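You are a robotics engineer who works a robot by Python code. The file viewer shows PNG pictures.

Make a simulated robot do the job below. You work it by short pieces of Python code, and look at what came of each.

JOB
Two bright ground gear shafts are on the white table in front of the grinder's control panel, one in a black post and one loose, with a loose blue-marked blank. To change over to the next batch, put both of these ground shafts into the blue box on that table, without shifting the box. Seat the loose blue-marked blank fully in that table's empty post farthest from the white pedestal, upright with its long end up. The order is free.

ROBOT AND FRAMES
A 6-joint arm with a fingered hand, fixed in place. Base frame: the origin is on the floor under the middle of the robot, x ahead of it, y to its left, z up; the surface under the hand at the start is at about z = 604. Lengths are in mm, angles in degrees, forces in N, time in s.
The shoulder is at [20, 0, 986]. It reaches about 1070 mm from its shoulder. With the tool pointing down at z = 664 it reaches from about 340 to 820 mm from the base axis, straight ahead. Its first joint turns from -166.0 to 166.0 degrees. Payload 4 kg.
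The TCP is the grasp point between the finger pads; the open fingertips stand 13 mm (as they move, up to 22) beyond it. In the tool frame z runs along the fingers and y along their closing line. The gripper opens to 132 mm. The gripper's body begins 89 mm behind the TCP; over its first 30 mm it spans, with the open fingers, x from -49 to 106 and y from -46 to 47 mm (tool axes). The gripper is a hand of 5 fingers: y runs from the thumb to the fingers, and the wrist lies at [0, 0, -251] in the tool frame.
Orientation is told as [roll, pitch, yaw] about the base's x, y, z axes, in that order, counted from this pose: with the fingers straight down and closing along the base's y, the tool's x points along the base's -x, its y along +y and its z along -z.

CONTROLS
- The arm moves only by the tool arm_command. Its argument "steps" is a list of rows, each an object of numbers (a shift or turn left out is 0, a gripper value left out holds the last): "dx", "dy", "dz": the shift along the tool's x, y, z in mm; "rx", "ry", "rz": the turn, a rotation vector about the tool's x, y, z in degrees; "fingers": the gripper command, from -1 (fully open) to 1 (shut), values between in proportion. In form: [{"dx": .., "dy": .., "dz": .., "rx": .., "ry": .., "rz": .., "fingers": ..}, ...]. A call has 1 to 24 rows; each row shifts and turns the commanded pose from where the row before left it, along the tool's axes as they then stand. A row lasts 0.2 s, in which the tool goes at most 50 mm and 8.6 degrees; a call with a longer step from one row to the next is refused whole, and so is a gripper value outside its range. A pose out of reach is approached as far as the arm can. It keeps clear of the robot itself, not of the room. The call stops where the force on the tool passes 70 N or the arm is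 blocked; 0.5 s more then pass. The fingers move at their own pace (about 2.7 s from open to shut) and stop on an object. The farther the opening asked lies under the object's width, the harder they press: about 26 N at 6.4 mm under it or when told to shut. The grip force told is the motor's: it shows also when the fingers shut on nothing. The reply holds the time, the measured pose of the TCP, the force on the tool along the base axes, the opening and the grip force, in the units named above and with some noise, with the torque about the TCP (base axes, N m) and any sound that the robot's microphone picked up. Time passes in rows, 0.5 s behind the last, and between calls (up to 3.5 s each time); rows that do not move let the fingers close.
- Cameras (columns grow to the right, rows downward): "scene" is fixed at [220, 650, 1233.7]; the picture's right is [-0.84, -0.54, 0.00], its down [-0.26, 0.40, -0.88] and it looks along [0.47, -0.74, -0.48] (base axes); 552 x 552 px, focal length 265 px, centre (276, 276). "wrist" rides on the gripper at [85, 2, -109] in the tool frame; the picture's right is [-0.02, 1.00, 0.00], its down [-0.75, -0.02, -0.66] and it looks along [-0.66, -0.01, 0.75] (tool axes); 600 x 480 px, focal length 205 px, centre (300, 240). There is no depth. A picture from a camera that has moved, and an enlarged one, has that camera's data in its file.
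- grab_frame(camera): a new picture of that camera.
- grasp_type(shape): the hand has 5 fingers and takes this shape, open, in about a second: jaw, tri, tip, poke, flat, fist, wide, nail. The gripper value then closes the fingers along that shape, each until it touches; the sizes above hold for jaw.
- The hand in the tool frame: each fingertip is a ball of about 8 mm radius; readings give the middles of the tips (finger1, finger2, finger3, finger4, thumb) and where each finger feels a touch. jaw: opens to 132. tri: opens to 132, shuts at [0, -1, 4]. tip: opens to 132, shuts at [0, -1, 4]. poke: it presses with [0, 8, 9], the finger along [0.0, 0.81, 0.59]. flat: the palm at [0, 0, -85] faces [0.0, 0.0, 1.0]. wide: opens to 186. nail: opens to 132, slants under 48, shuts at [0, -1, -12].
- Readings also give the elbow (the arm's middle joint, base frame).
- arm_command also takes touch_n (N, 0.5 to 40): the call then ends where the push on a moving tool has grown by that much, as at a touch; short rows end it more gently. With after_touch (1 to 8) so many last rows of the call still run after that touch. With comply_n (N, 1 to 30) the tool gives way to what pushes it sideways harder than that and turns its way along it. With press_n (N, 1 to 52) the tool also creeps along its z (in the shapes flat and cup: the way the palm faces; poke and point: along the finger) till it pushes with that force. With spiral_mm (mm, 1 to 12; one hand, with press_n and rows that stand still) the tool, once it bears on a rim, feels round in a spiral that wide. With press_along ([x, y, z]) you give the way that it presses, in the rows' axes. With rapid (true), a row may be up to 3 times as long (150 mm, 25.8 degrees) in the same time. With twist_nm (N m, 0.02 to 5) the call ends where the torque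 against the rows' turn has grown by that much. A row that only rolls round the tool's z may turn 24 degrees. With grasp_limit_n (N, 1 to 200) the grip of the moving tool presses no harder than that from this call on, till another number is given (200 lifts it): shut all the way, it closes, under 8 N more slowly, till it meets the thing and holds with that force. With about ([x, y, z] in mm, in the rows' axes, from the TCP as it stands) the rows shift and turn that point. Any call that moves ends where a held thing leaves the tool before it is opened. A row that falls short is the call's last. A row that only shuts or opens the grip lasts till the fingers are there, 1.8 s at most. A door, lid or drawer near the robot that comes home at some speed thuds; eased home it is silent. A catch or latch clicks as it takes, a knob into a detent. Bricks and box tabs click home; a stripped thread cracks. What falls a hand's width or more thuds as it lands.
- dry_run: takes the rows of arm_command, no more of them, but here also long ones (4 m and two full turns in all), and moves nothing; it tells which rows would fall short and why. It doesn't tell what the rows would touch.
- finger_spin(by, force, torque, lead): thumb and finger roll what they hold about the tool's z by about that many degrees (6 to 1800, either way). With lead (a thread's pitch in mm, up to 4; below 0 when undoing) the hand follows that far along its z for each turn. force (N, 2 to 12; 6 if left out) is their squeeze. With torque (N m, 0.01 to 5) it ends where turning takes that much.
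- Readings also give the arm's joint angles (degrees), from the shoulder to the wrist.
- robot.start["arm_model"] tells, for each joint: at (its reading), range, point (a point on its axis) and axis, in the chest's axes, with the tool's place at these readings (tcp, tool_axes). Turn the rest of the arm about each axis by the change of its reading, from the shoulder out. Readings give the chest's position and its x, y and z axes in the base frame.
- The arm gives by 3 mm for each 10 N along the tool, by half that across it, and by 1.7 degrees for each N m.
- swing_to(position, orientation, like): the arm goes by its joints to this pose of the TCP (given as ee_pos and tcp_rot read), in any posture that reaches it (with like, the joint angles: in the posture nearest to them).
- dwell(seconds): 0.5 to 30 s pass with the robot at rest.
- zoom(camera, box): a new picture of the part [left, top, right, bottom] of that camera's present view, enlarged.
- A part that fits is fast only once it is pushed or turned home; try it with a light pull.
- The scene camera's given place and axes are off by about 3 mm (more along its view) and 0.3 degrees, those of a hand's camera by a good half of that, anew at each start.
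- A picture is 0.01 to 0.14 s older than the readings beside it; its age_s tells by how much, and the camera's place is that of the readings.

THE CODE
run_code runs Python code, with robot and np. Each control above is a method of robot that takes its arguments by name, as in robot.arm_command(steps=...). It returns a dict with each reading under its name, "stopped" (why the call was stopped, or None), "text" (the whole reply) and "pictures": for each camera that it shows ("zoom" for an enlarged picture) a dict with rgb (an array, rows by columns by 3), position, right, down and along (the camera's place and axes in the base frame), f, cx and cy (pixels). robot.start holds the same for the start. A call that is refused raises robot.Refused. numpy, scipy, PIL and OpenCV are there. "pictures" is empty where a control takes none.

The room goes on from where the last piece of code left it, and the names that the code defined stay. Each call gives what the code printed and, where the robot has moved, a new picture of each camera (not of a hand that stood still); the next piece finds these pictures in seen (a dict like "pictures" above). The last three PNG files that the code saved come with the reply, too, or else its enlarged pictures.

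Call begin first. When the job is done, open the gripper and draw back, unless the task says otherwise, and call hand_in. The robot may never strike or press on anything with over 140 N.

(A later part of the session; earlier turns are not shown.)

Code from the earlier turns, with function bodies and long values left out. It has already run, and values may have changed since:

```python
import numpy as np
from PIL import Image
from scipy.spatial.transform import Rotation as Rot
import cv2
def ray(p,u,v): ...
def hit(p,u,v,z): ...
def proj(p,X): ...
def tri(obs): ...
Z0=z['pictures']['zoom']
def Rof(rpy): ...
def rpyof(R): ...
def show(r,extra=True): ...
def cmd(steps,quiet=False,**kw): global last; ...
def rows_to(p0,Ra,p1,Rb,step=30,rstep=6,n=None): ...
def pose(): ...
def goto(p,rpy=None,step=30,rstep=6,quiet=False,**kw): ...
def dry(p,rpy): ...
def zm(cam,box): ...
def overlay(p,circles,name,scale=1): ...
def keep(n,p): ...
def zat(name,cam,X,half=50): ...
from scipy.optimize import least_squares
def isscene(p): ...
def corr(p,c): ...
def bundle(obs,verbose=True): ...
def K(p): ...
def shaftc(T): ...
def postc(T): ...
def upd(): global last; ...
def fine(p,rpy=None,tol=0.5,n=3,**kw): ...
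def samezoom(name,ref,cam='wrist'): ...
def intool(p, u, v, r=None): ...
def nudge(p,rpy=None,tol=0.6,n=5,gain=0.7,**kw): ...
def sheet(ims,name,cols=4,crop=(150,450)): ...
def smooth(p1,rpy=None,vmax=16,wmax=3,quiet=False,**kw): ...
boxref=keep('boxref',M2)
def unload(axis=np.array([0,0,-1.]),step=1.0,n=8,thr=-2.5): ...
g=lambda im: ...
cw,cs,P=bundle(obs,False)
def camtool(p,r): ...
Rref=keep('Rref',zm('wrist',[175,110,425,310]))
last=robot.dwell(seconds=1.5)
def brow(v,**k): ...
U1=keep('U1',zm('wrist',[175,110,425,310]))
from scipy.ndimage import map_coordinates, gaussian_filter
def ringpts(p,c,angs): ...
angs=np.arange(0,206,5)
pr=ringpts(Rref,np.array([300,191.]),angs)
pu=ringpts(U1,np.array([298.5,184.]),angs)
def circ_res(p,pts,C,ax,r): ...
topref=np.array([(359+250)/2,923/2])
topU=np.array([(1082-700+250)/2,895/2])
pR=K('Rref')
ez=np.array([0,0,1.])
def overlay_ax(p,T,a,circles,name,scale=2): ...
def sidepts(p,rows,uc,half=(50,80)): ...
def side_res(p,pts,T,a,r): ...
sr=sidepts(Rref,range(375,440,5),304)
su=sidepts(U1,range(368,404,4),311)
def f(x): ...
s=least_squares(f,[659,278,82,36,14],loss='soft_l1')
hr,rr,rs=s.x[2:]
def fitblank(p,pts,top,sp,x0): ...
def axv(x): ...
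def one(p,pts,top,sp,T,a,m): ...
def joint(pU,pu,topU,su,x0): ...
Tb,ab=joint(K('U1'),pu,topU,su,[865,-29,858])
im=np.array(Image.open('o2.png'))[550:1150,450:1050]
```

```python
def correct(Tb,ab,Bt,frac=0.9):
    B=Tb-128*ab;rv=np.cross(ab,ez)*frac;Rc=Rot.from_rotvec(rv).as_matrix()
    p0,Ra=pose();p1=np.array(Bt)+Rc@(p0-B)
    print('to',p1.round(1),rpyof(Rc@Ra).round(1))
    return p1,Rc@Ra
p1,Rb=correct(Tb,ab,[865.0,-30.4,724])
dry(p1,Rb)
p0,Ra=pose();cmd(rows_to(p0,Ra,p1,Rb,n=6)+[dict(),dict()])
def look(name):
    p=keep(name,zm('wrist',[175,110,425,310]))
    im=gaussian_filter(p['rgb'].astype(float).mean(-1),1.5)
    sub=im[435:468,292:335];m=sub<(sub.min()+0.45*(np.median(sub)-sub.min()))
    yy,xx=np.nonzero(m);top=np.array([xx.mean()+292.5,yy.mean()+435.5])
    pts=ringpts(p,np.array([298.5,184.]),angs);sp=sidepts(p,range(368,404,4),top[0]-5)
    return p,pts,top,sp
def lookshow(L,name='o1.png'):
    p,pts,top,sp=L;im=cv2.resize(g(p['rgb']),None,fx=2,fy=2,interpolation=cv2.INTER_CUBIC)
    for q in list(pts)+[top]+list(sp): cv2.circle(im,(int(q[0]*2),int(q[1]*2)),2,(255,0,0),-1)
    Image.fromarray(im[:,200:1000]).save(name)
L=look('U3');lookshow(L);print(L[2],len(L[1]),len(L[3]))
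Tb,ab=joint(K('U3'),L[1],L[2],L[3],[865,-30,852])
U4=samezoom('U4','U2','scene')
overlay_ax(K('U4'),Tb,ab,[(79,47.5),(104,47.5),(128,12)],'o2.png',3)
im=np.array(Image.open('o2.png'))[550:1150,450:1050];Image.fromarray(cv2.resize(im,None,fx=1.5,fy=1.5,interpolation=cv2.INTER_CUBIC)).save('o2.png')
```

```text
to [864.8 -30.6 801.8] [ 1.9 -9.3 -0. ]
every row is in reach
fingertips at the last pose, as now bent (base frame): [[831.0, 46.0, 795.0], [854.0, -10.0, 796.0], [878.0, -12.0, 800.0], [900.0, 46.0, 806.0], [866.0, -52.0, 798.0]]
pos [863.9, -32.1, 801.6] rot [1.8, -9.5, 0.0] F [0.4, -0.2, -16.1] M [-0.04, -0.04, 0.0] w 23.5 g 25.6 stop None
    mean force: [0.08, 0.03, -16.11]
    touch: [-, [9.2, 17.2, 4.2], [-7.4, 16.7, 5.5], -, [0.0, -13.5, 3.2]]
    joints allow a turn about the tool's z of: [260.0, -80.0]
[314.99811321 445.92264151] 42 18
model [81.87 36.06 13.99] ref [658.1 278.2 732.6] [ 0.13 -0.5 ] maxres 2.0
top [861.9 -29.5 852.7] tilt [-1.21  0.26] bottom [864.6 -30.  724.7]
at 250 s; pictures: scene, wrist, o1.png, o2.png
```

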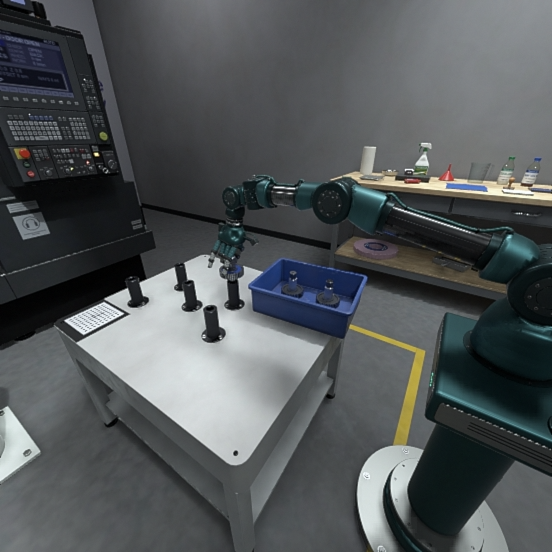

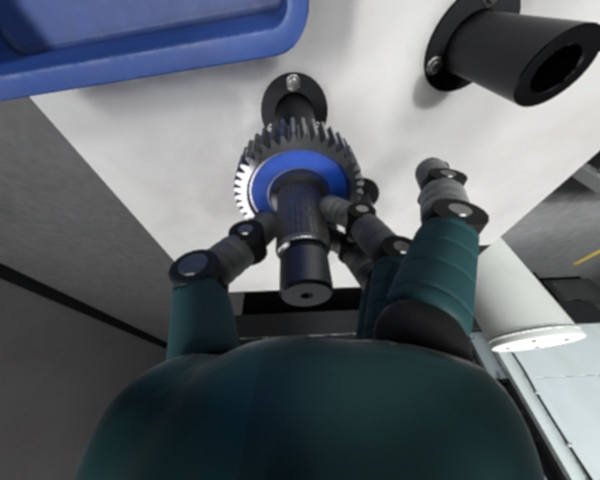

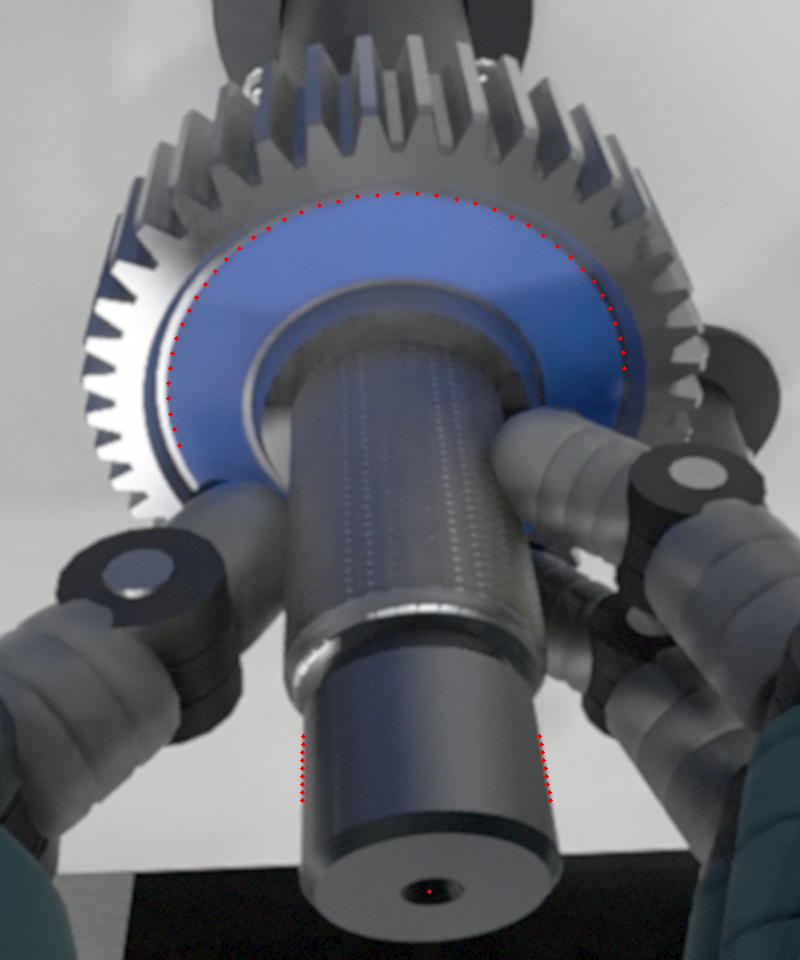

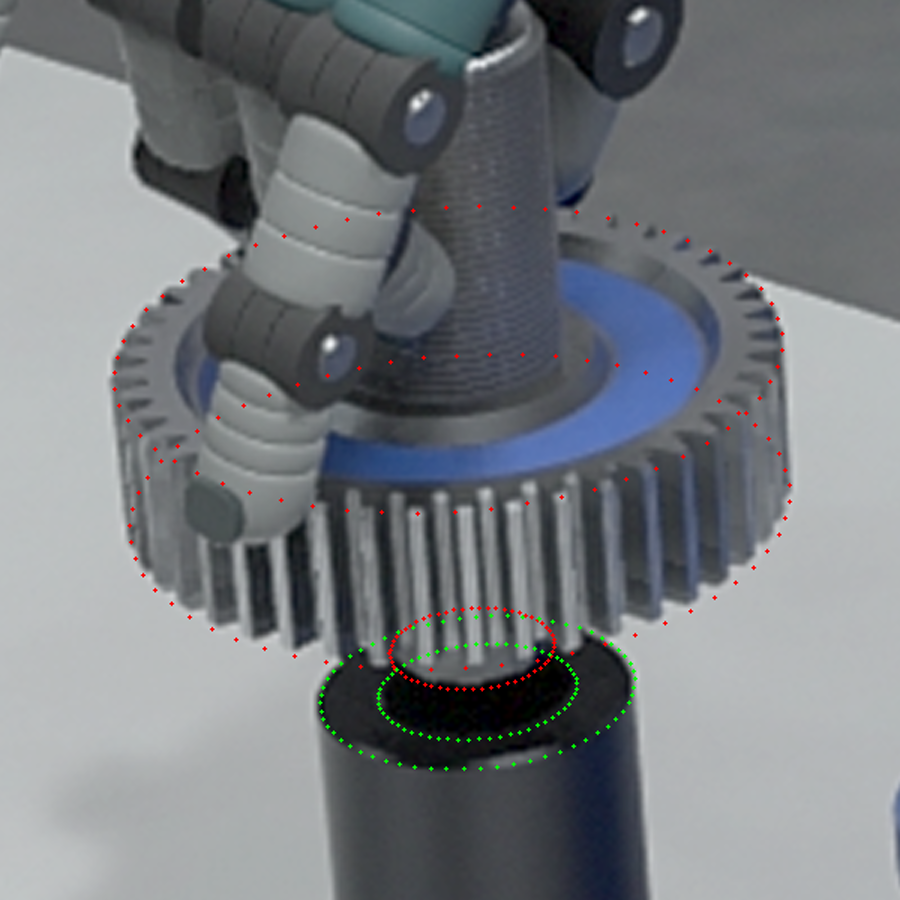

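```python
r=cmd([brow([0.05,-0.04,-1.5])]*10,touch_n=6)
upd();show(last)
L=look('U5');lookshow(L)
Tb,ab=joint(K('U5'),L[1],L[2],L[3],[865,-30,840])
U6=samezoom('U6','U2','scene');Image.fromarray(cv2.resize(g(U6['rgb'])[150:450,100:400],None,fx=3,fy=3,interpolation=cv2.INTER_CUBIC)).save('o2.png')
```

```text
pos [866.1, -32.1, 785.3] rot [1.8, -9.5, -0.1] F [-0.5, 0.5, -16.8] M [-0.05, 0.0, -0.03] w 23.5 g 25.7 stop None
    touch: [-, [9.5, 17.9, 4.7], [-8.1, 15.9, 5.3], -, [1.2, -12.7, 2.8]]
    joints allow a turn about the tool's z of: [260.0, -80.0]
pos [866.1, -32.0, 785.6] rot [1.8, -9.5, 0.0] F [0.9, -0.1, -15.8] M [-0.03, -0.01, -0.01] w 23.5 g 25.8 stop None
    mean force: [0.02, -0.04, -15.99]
    touch: [-, [9.0, 17.6, 5.1], [-7.8, 16.9, 4.6], -, [1.1, -12.0, 3.6]]
model [81.93 36.05 13.99] ref [658.1 278.2 732.7] [ 0.13 -0.49] maxres 2.0
top [862.8 -28.7 836.3] tilt [-1.26  0.28] bottom [865.6 -29.3 708.4]
at 253 s; pictures: scene, wrist, o1.png, o2.png
```

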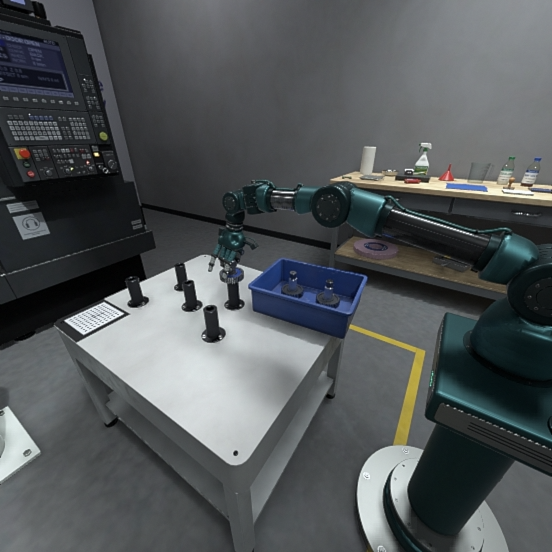

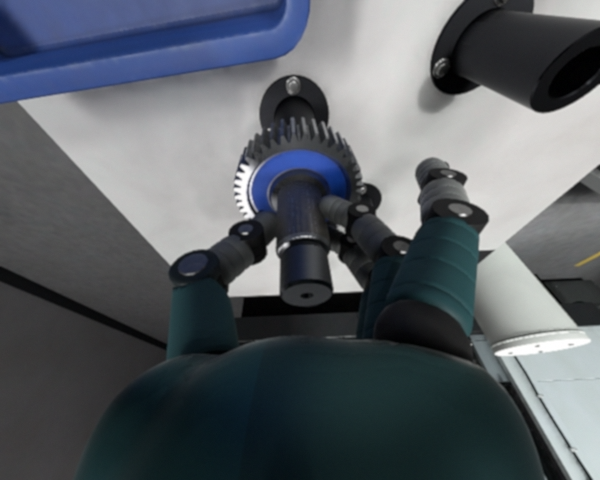

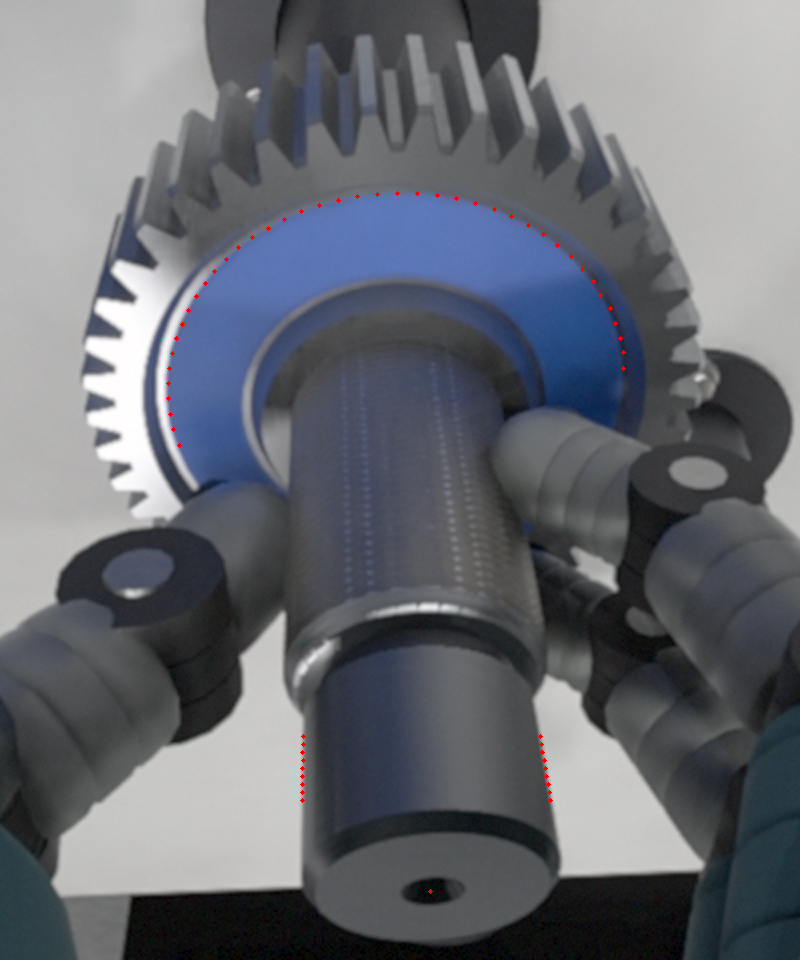

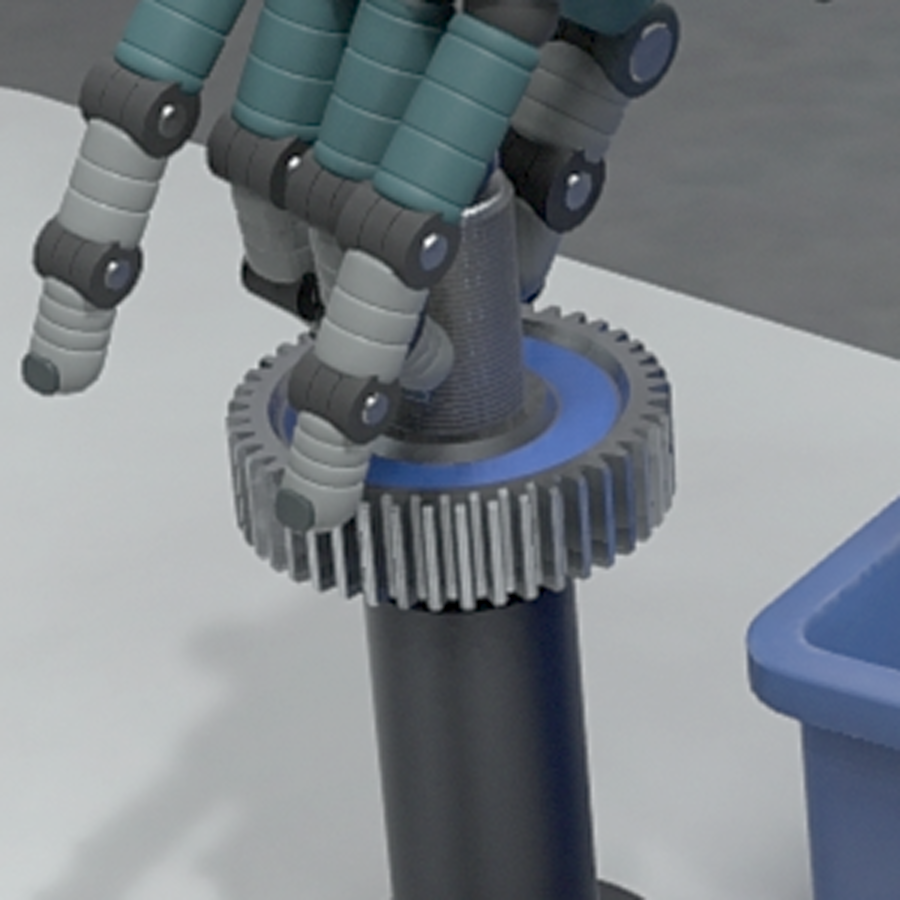

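```python
r=cmd([brow([0,-0.03,-1.5])]*14,touch_n=8)
unload(thr=-1.5)
upd();show(last)
L=look('U7');lookshow(L)
Tb,ab=joint(K('U7'),L[1],L[2],L[3],[865,-30,822])
print('seated ground shaft top was',P['T3'][2])
```

```text
pos [865.4, -34.2, 771.1] rot [2.0, -9.4, 0.0] F [0.1, 0.7, -12.9] M [0.03, -0.02, -0.04] w 23.5 g 25.8 stop stopped in row 14: the force on the tool changed by as much as was asked; the commanded pose now lies on the row's line, as far along as the tool got
    touch: [-, [8.1, 17.8, 4.4], [-9.2, 15.9, 4.9], -, [-0.7, -13.2, 2.8]]
    joints allow a turn about the tool's z of: [260.0, -80.0]
    stopped in row 14: the force on the tool changed by as much as was asked; the commanded pose now lies on the row's line, as far along as the tool got
[866.0, -33.1, 771.4] [1.44, -0.45, -12.48]
[865.8, -33.2, 771.2] [0.67, 0.39, -10.1]
[865.8, -33.2, 771.1] [-1.48, 0.08, -7.29]
[865.9, -33.1, 770.9] [-1.64, 0.27, -4.55]
[865.7, -33.2, 769.2] [0.28, -1.22, -1.47]
pos [865.7, -33.2, 769.2] rot [1.9, -9.7, 0.0] F [1.2, -3.5, -1.6] M [-0.09, 0.04, 0.0] w 23.6 g 26.0 stop None
    mean force: [1.79, -1.96, -1.72]
    touch: [-, [9.1, 17.0, 5.5], [-8.6, 14.7, 4.1], -, [-0.4, -13.3, 3.5]]
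model [81.99 36.07 13.99] ref [658.1 278.2 732.7] [ 0.1  -0.49] maxres 2.0
top [864.6 -31.7 820.4] tilt [ 0.14 -0.63] bottom [864.3 -30.3 692.4]
seated ground shaft top was 821.7598180695012
at 260 s; pictures: scene, wrist, o1.png
```

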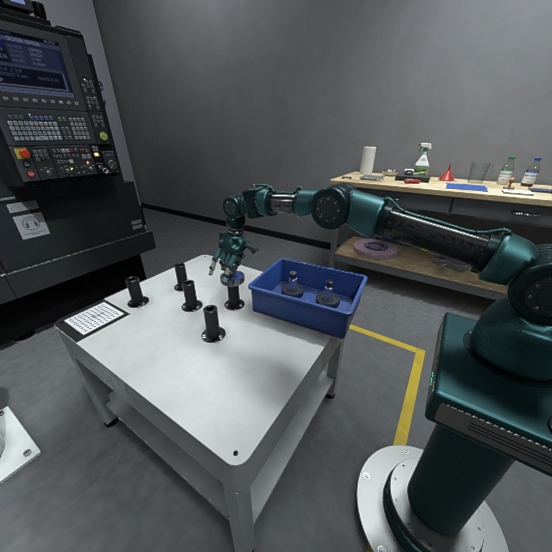

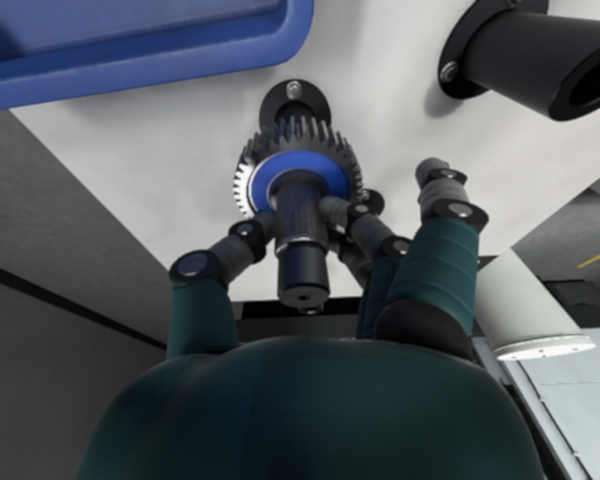

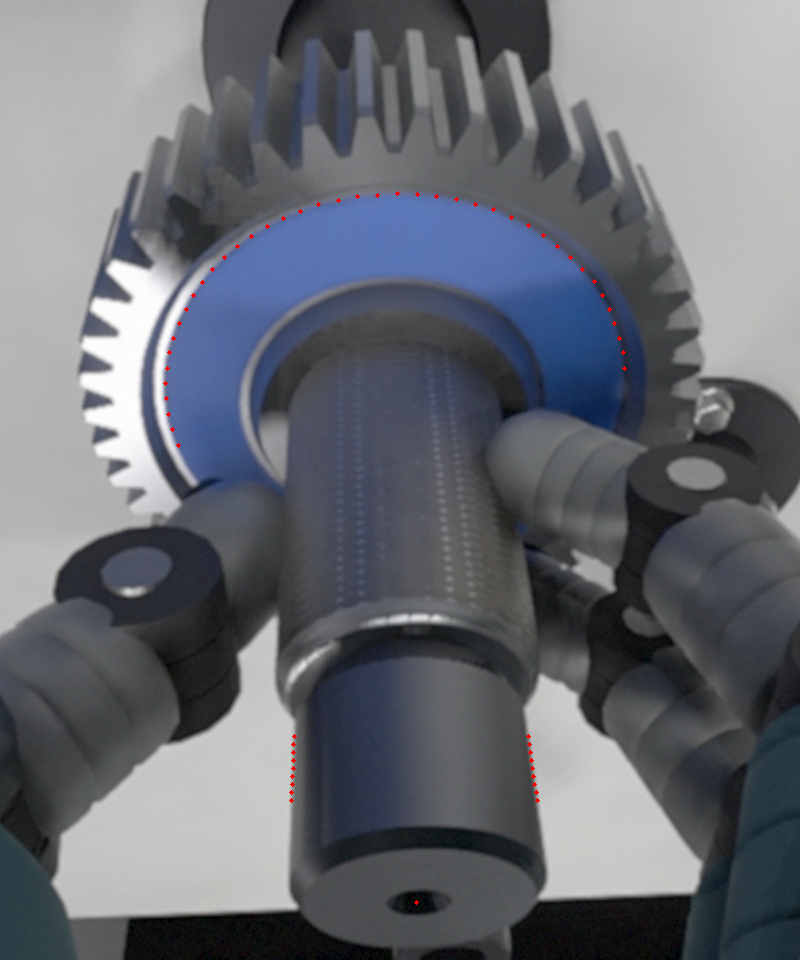

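```python
cmd([dict(fingers=0.6),dict(fingers=0.5),dict(fingers=0.4),dict(fingers=0.3),dict(fingers=0.2),dict(fingers=-0.1),dict(),dict()])
print(last['fingertips'])
r=cmd([dict(dz=-4),dict(dz=-8)]+[dict(dz=-12)]*7,touch_n=6)
r=smooth([820,-31,890],[0,-12,0],vmax=12)
upd()
V1=zat('V1','wrist',[865,-30.5,780],75);V2=samezoom('V2','E1','scene')
Tf=np.array([865,-30.5,821])
overlay(K('V1'),shaftc(Tf),'o1.png');overlay(K('V2'),shaftc(Tf),'o2.png',2);
```

```text
pos [866.0, -33.5, 770.9] rot [2.0, -9.6, 0.0] F [-1.3, -0.1, 0.0] M [-0.02, 0.02, 0.02] w 71.4 g 0.1 stop None
    mean force: [-0.03, 0.03, -1.03]
    joints allow a turn about the tool's z of: [260.0, -80.0]
[[35.8, 103.3, -12.8], [11.8, 44.2, 4.4], [-12.0, 43.9, 5.0], [-35.2, 101.8, -11.9], [-0.1, -45.9, 2.9]]
pos [849.0, -35.2, 861.1] rot [2.0, -9.7, 0.0] F [0.1, -0.2, 0.0] M [-0.05, -0.01, 0.02] w 71.4 g 0.1 stop None
    joints allow a turn about the tool's z of: [260.0, -80.0]
pos [819.5, -33.1, 888.1] rot [-0.2, -12.1, 0.0] F [-0.5, -0.3, -0.8] M [-0.02, -0.02, 0.01] w 71.5 g 0.0 stop None
    joints allow a turn about the tool's z of: [260.0, -80.0]
at 271 s; pictures: scene, wrist, o1.png, o2.png
```

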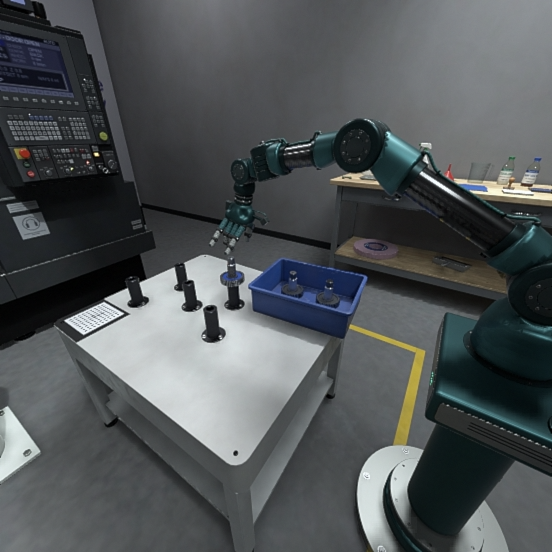

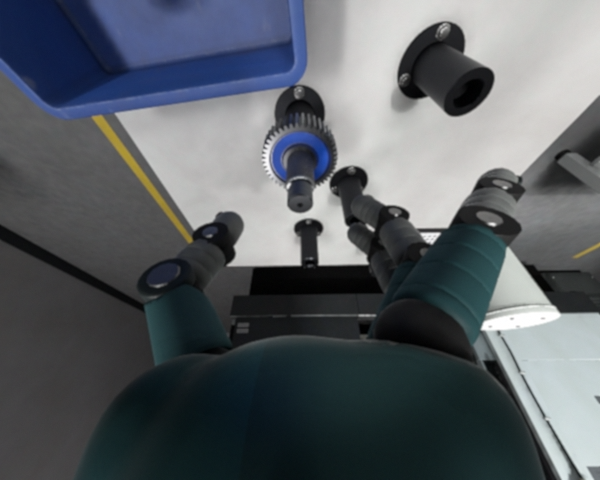

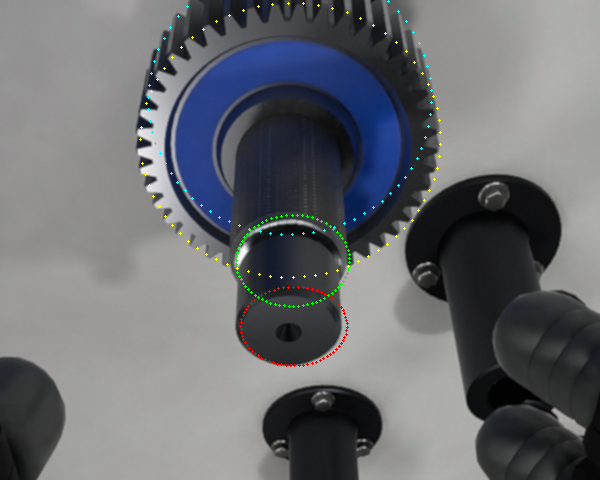

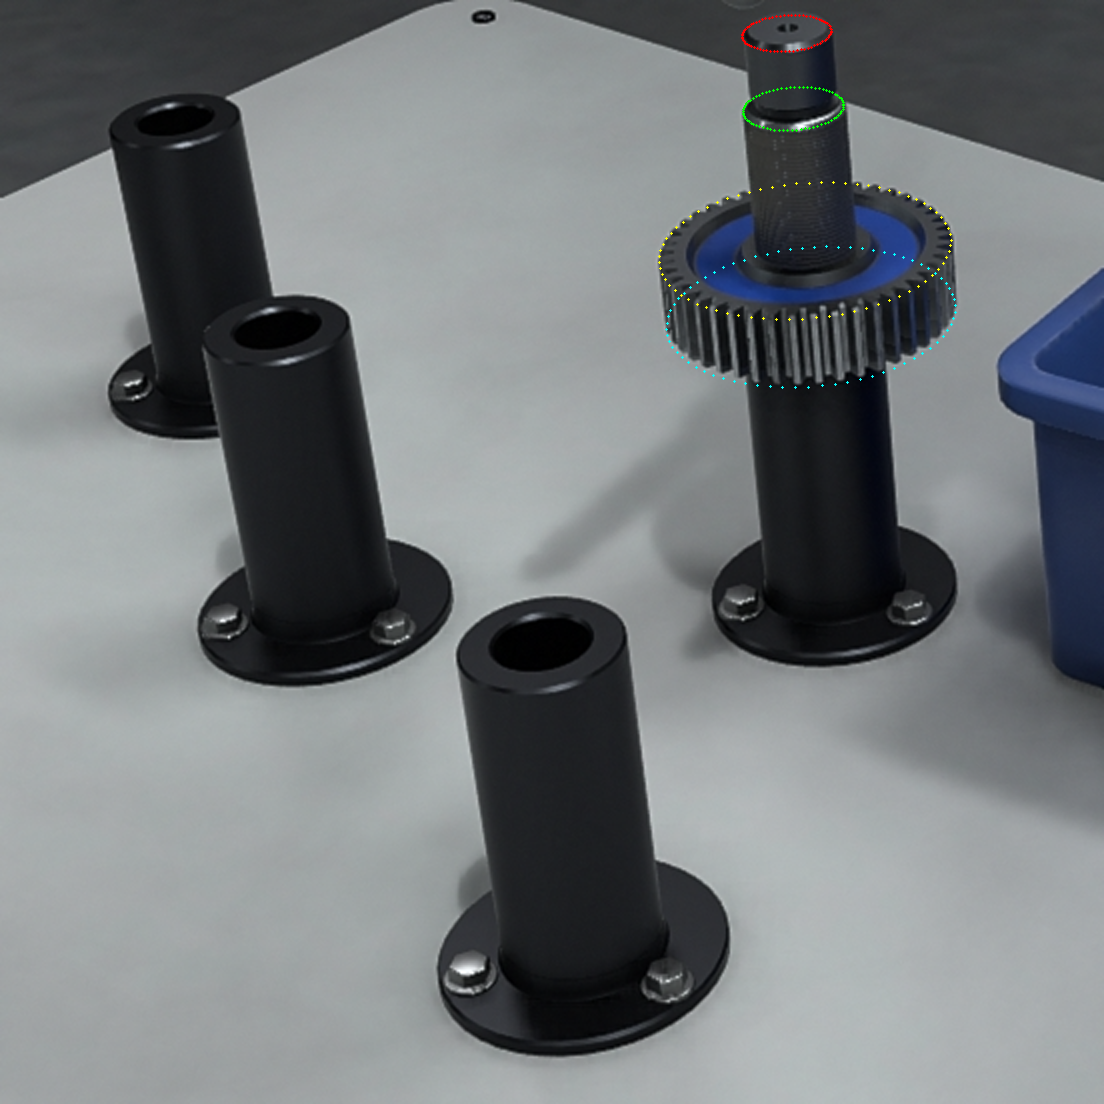

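```python
smooth([620,-60,1000],[0,0,0],vmax=25)
cmd([dict(fingers=-1),dict()])
last=robot.dwell(seconds=3);show(last)
ped=(hit(K('Za'),392,440,715)+hit(K('B0'),497,298,715))/2
print('pedestal',ped.round())
for n,X in dict(p1=P['p1'],p2=P['p2'],p3=P['p3'],target=P['p4'],vacated=P['T3']).items(): print(n,np.linalg.norm((X-ped)[:2]).round())
X1=samezoom('X1','Z0','scene');X2=samezoom('X2','boxref','scene')
X0=zm('scene',[40,220,380,552])
Image.fromarray(np.hstack([Z0['rgb'],X0['rgb']])).save('o1.png')
Image.fromarray(np.hstack([boxref['rgb'],X2['rgb']])).save('o2.png')
```

```text
pos [622.2, -58.4, 1000.9] rot [0.0, 0.0, 0.0] F [0.0, 0.4, -0.2] M [0.02, -0.01, 0.0] w 71.5 g 0.1 stop None
    joints allow a turn about the tool's z of: [260.0, -70.0]
pos [622.4, -58.1, 1001.0] rot [0.0, 0.1, 0.0] F [0.0, -0.3, 1.0] M [0.0, 0.02, 0.0] w 132.3 g 0.0 stop None
    mean force: [0.07, -0.03, -0.1]
    joints allow a turn about the tool's z of: [260.0, -70.0]
pos [622.4, -58.1, 1001.0] rot [0.0, 0.1, 0.0] F [0.2, -0.1, -0.6] M [-0.01, -0.03, 0.02] w 132.3 g 0.1 stop None
    mean force: [0.12, 0.0, -0.02]
pedestal [1668.  929.  715.]
p1 876.0
p2 1069.0
p3 1082.0
target 1252.0
vacated 1162.0
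at 279 s; pictures: scene, wrist, o1.png, o2.png
```

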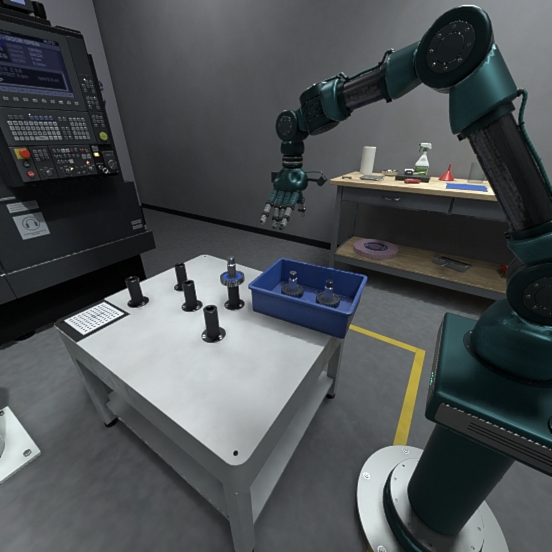

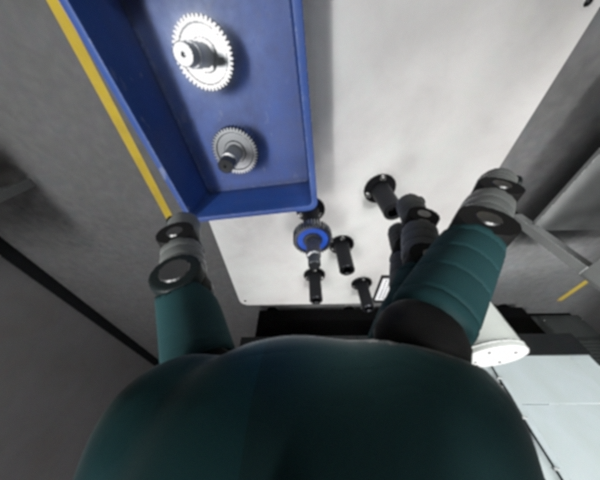

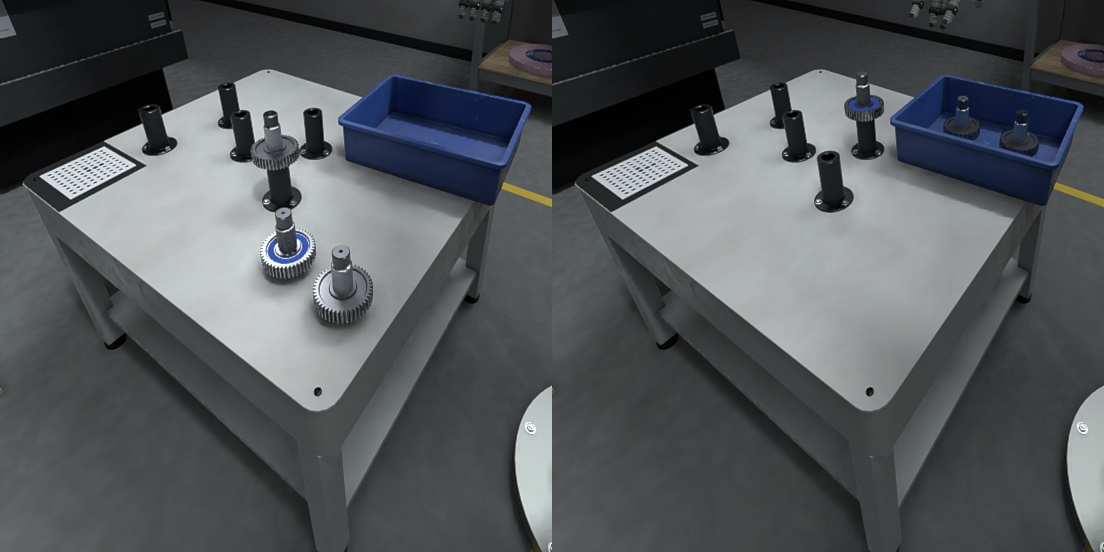

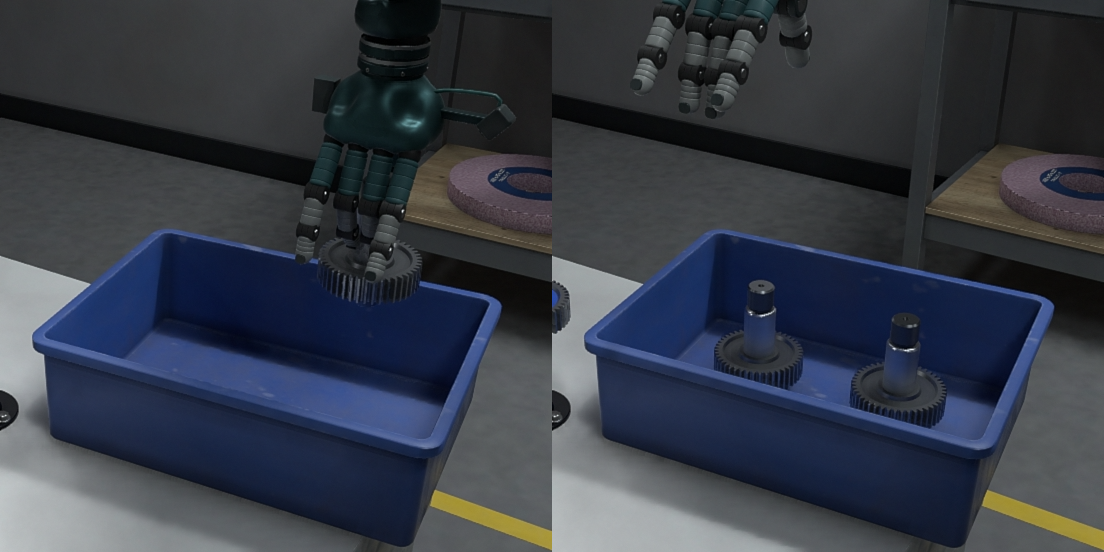

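Request:
hand_in()

```text
Handed in.
```

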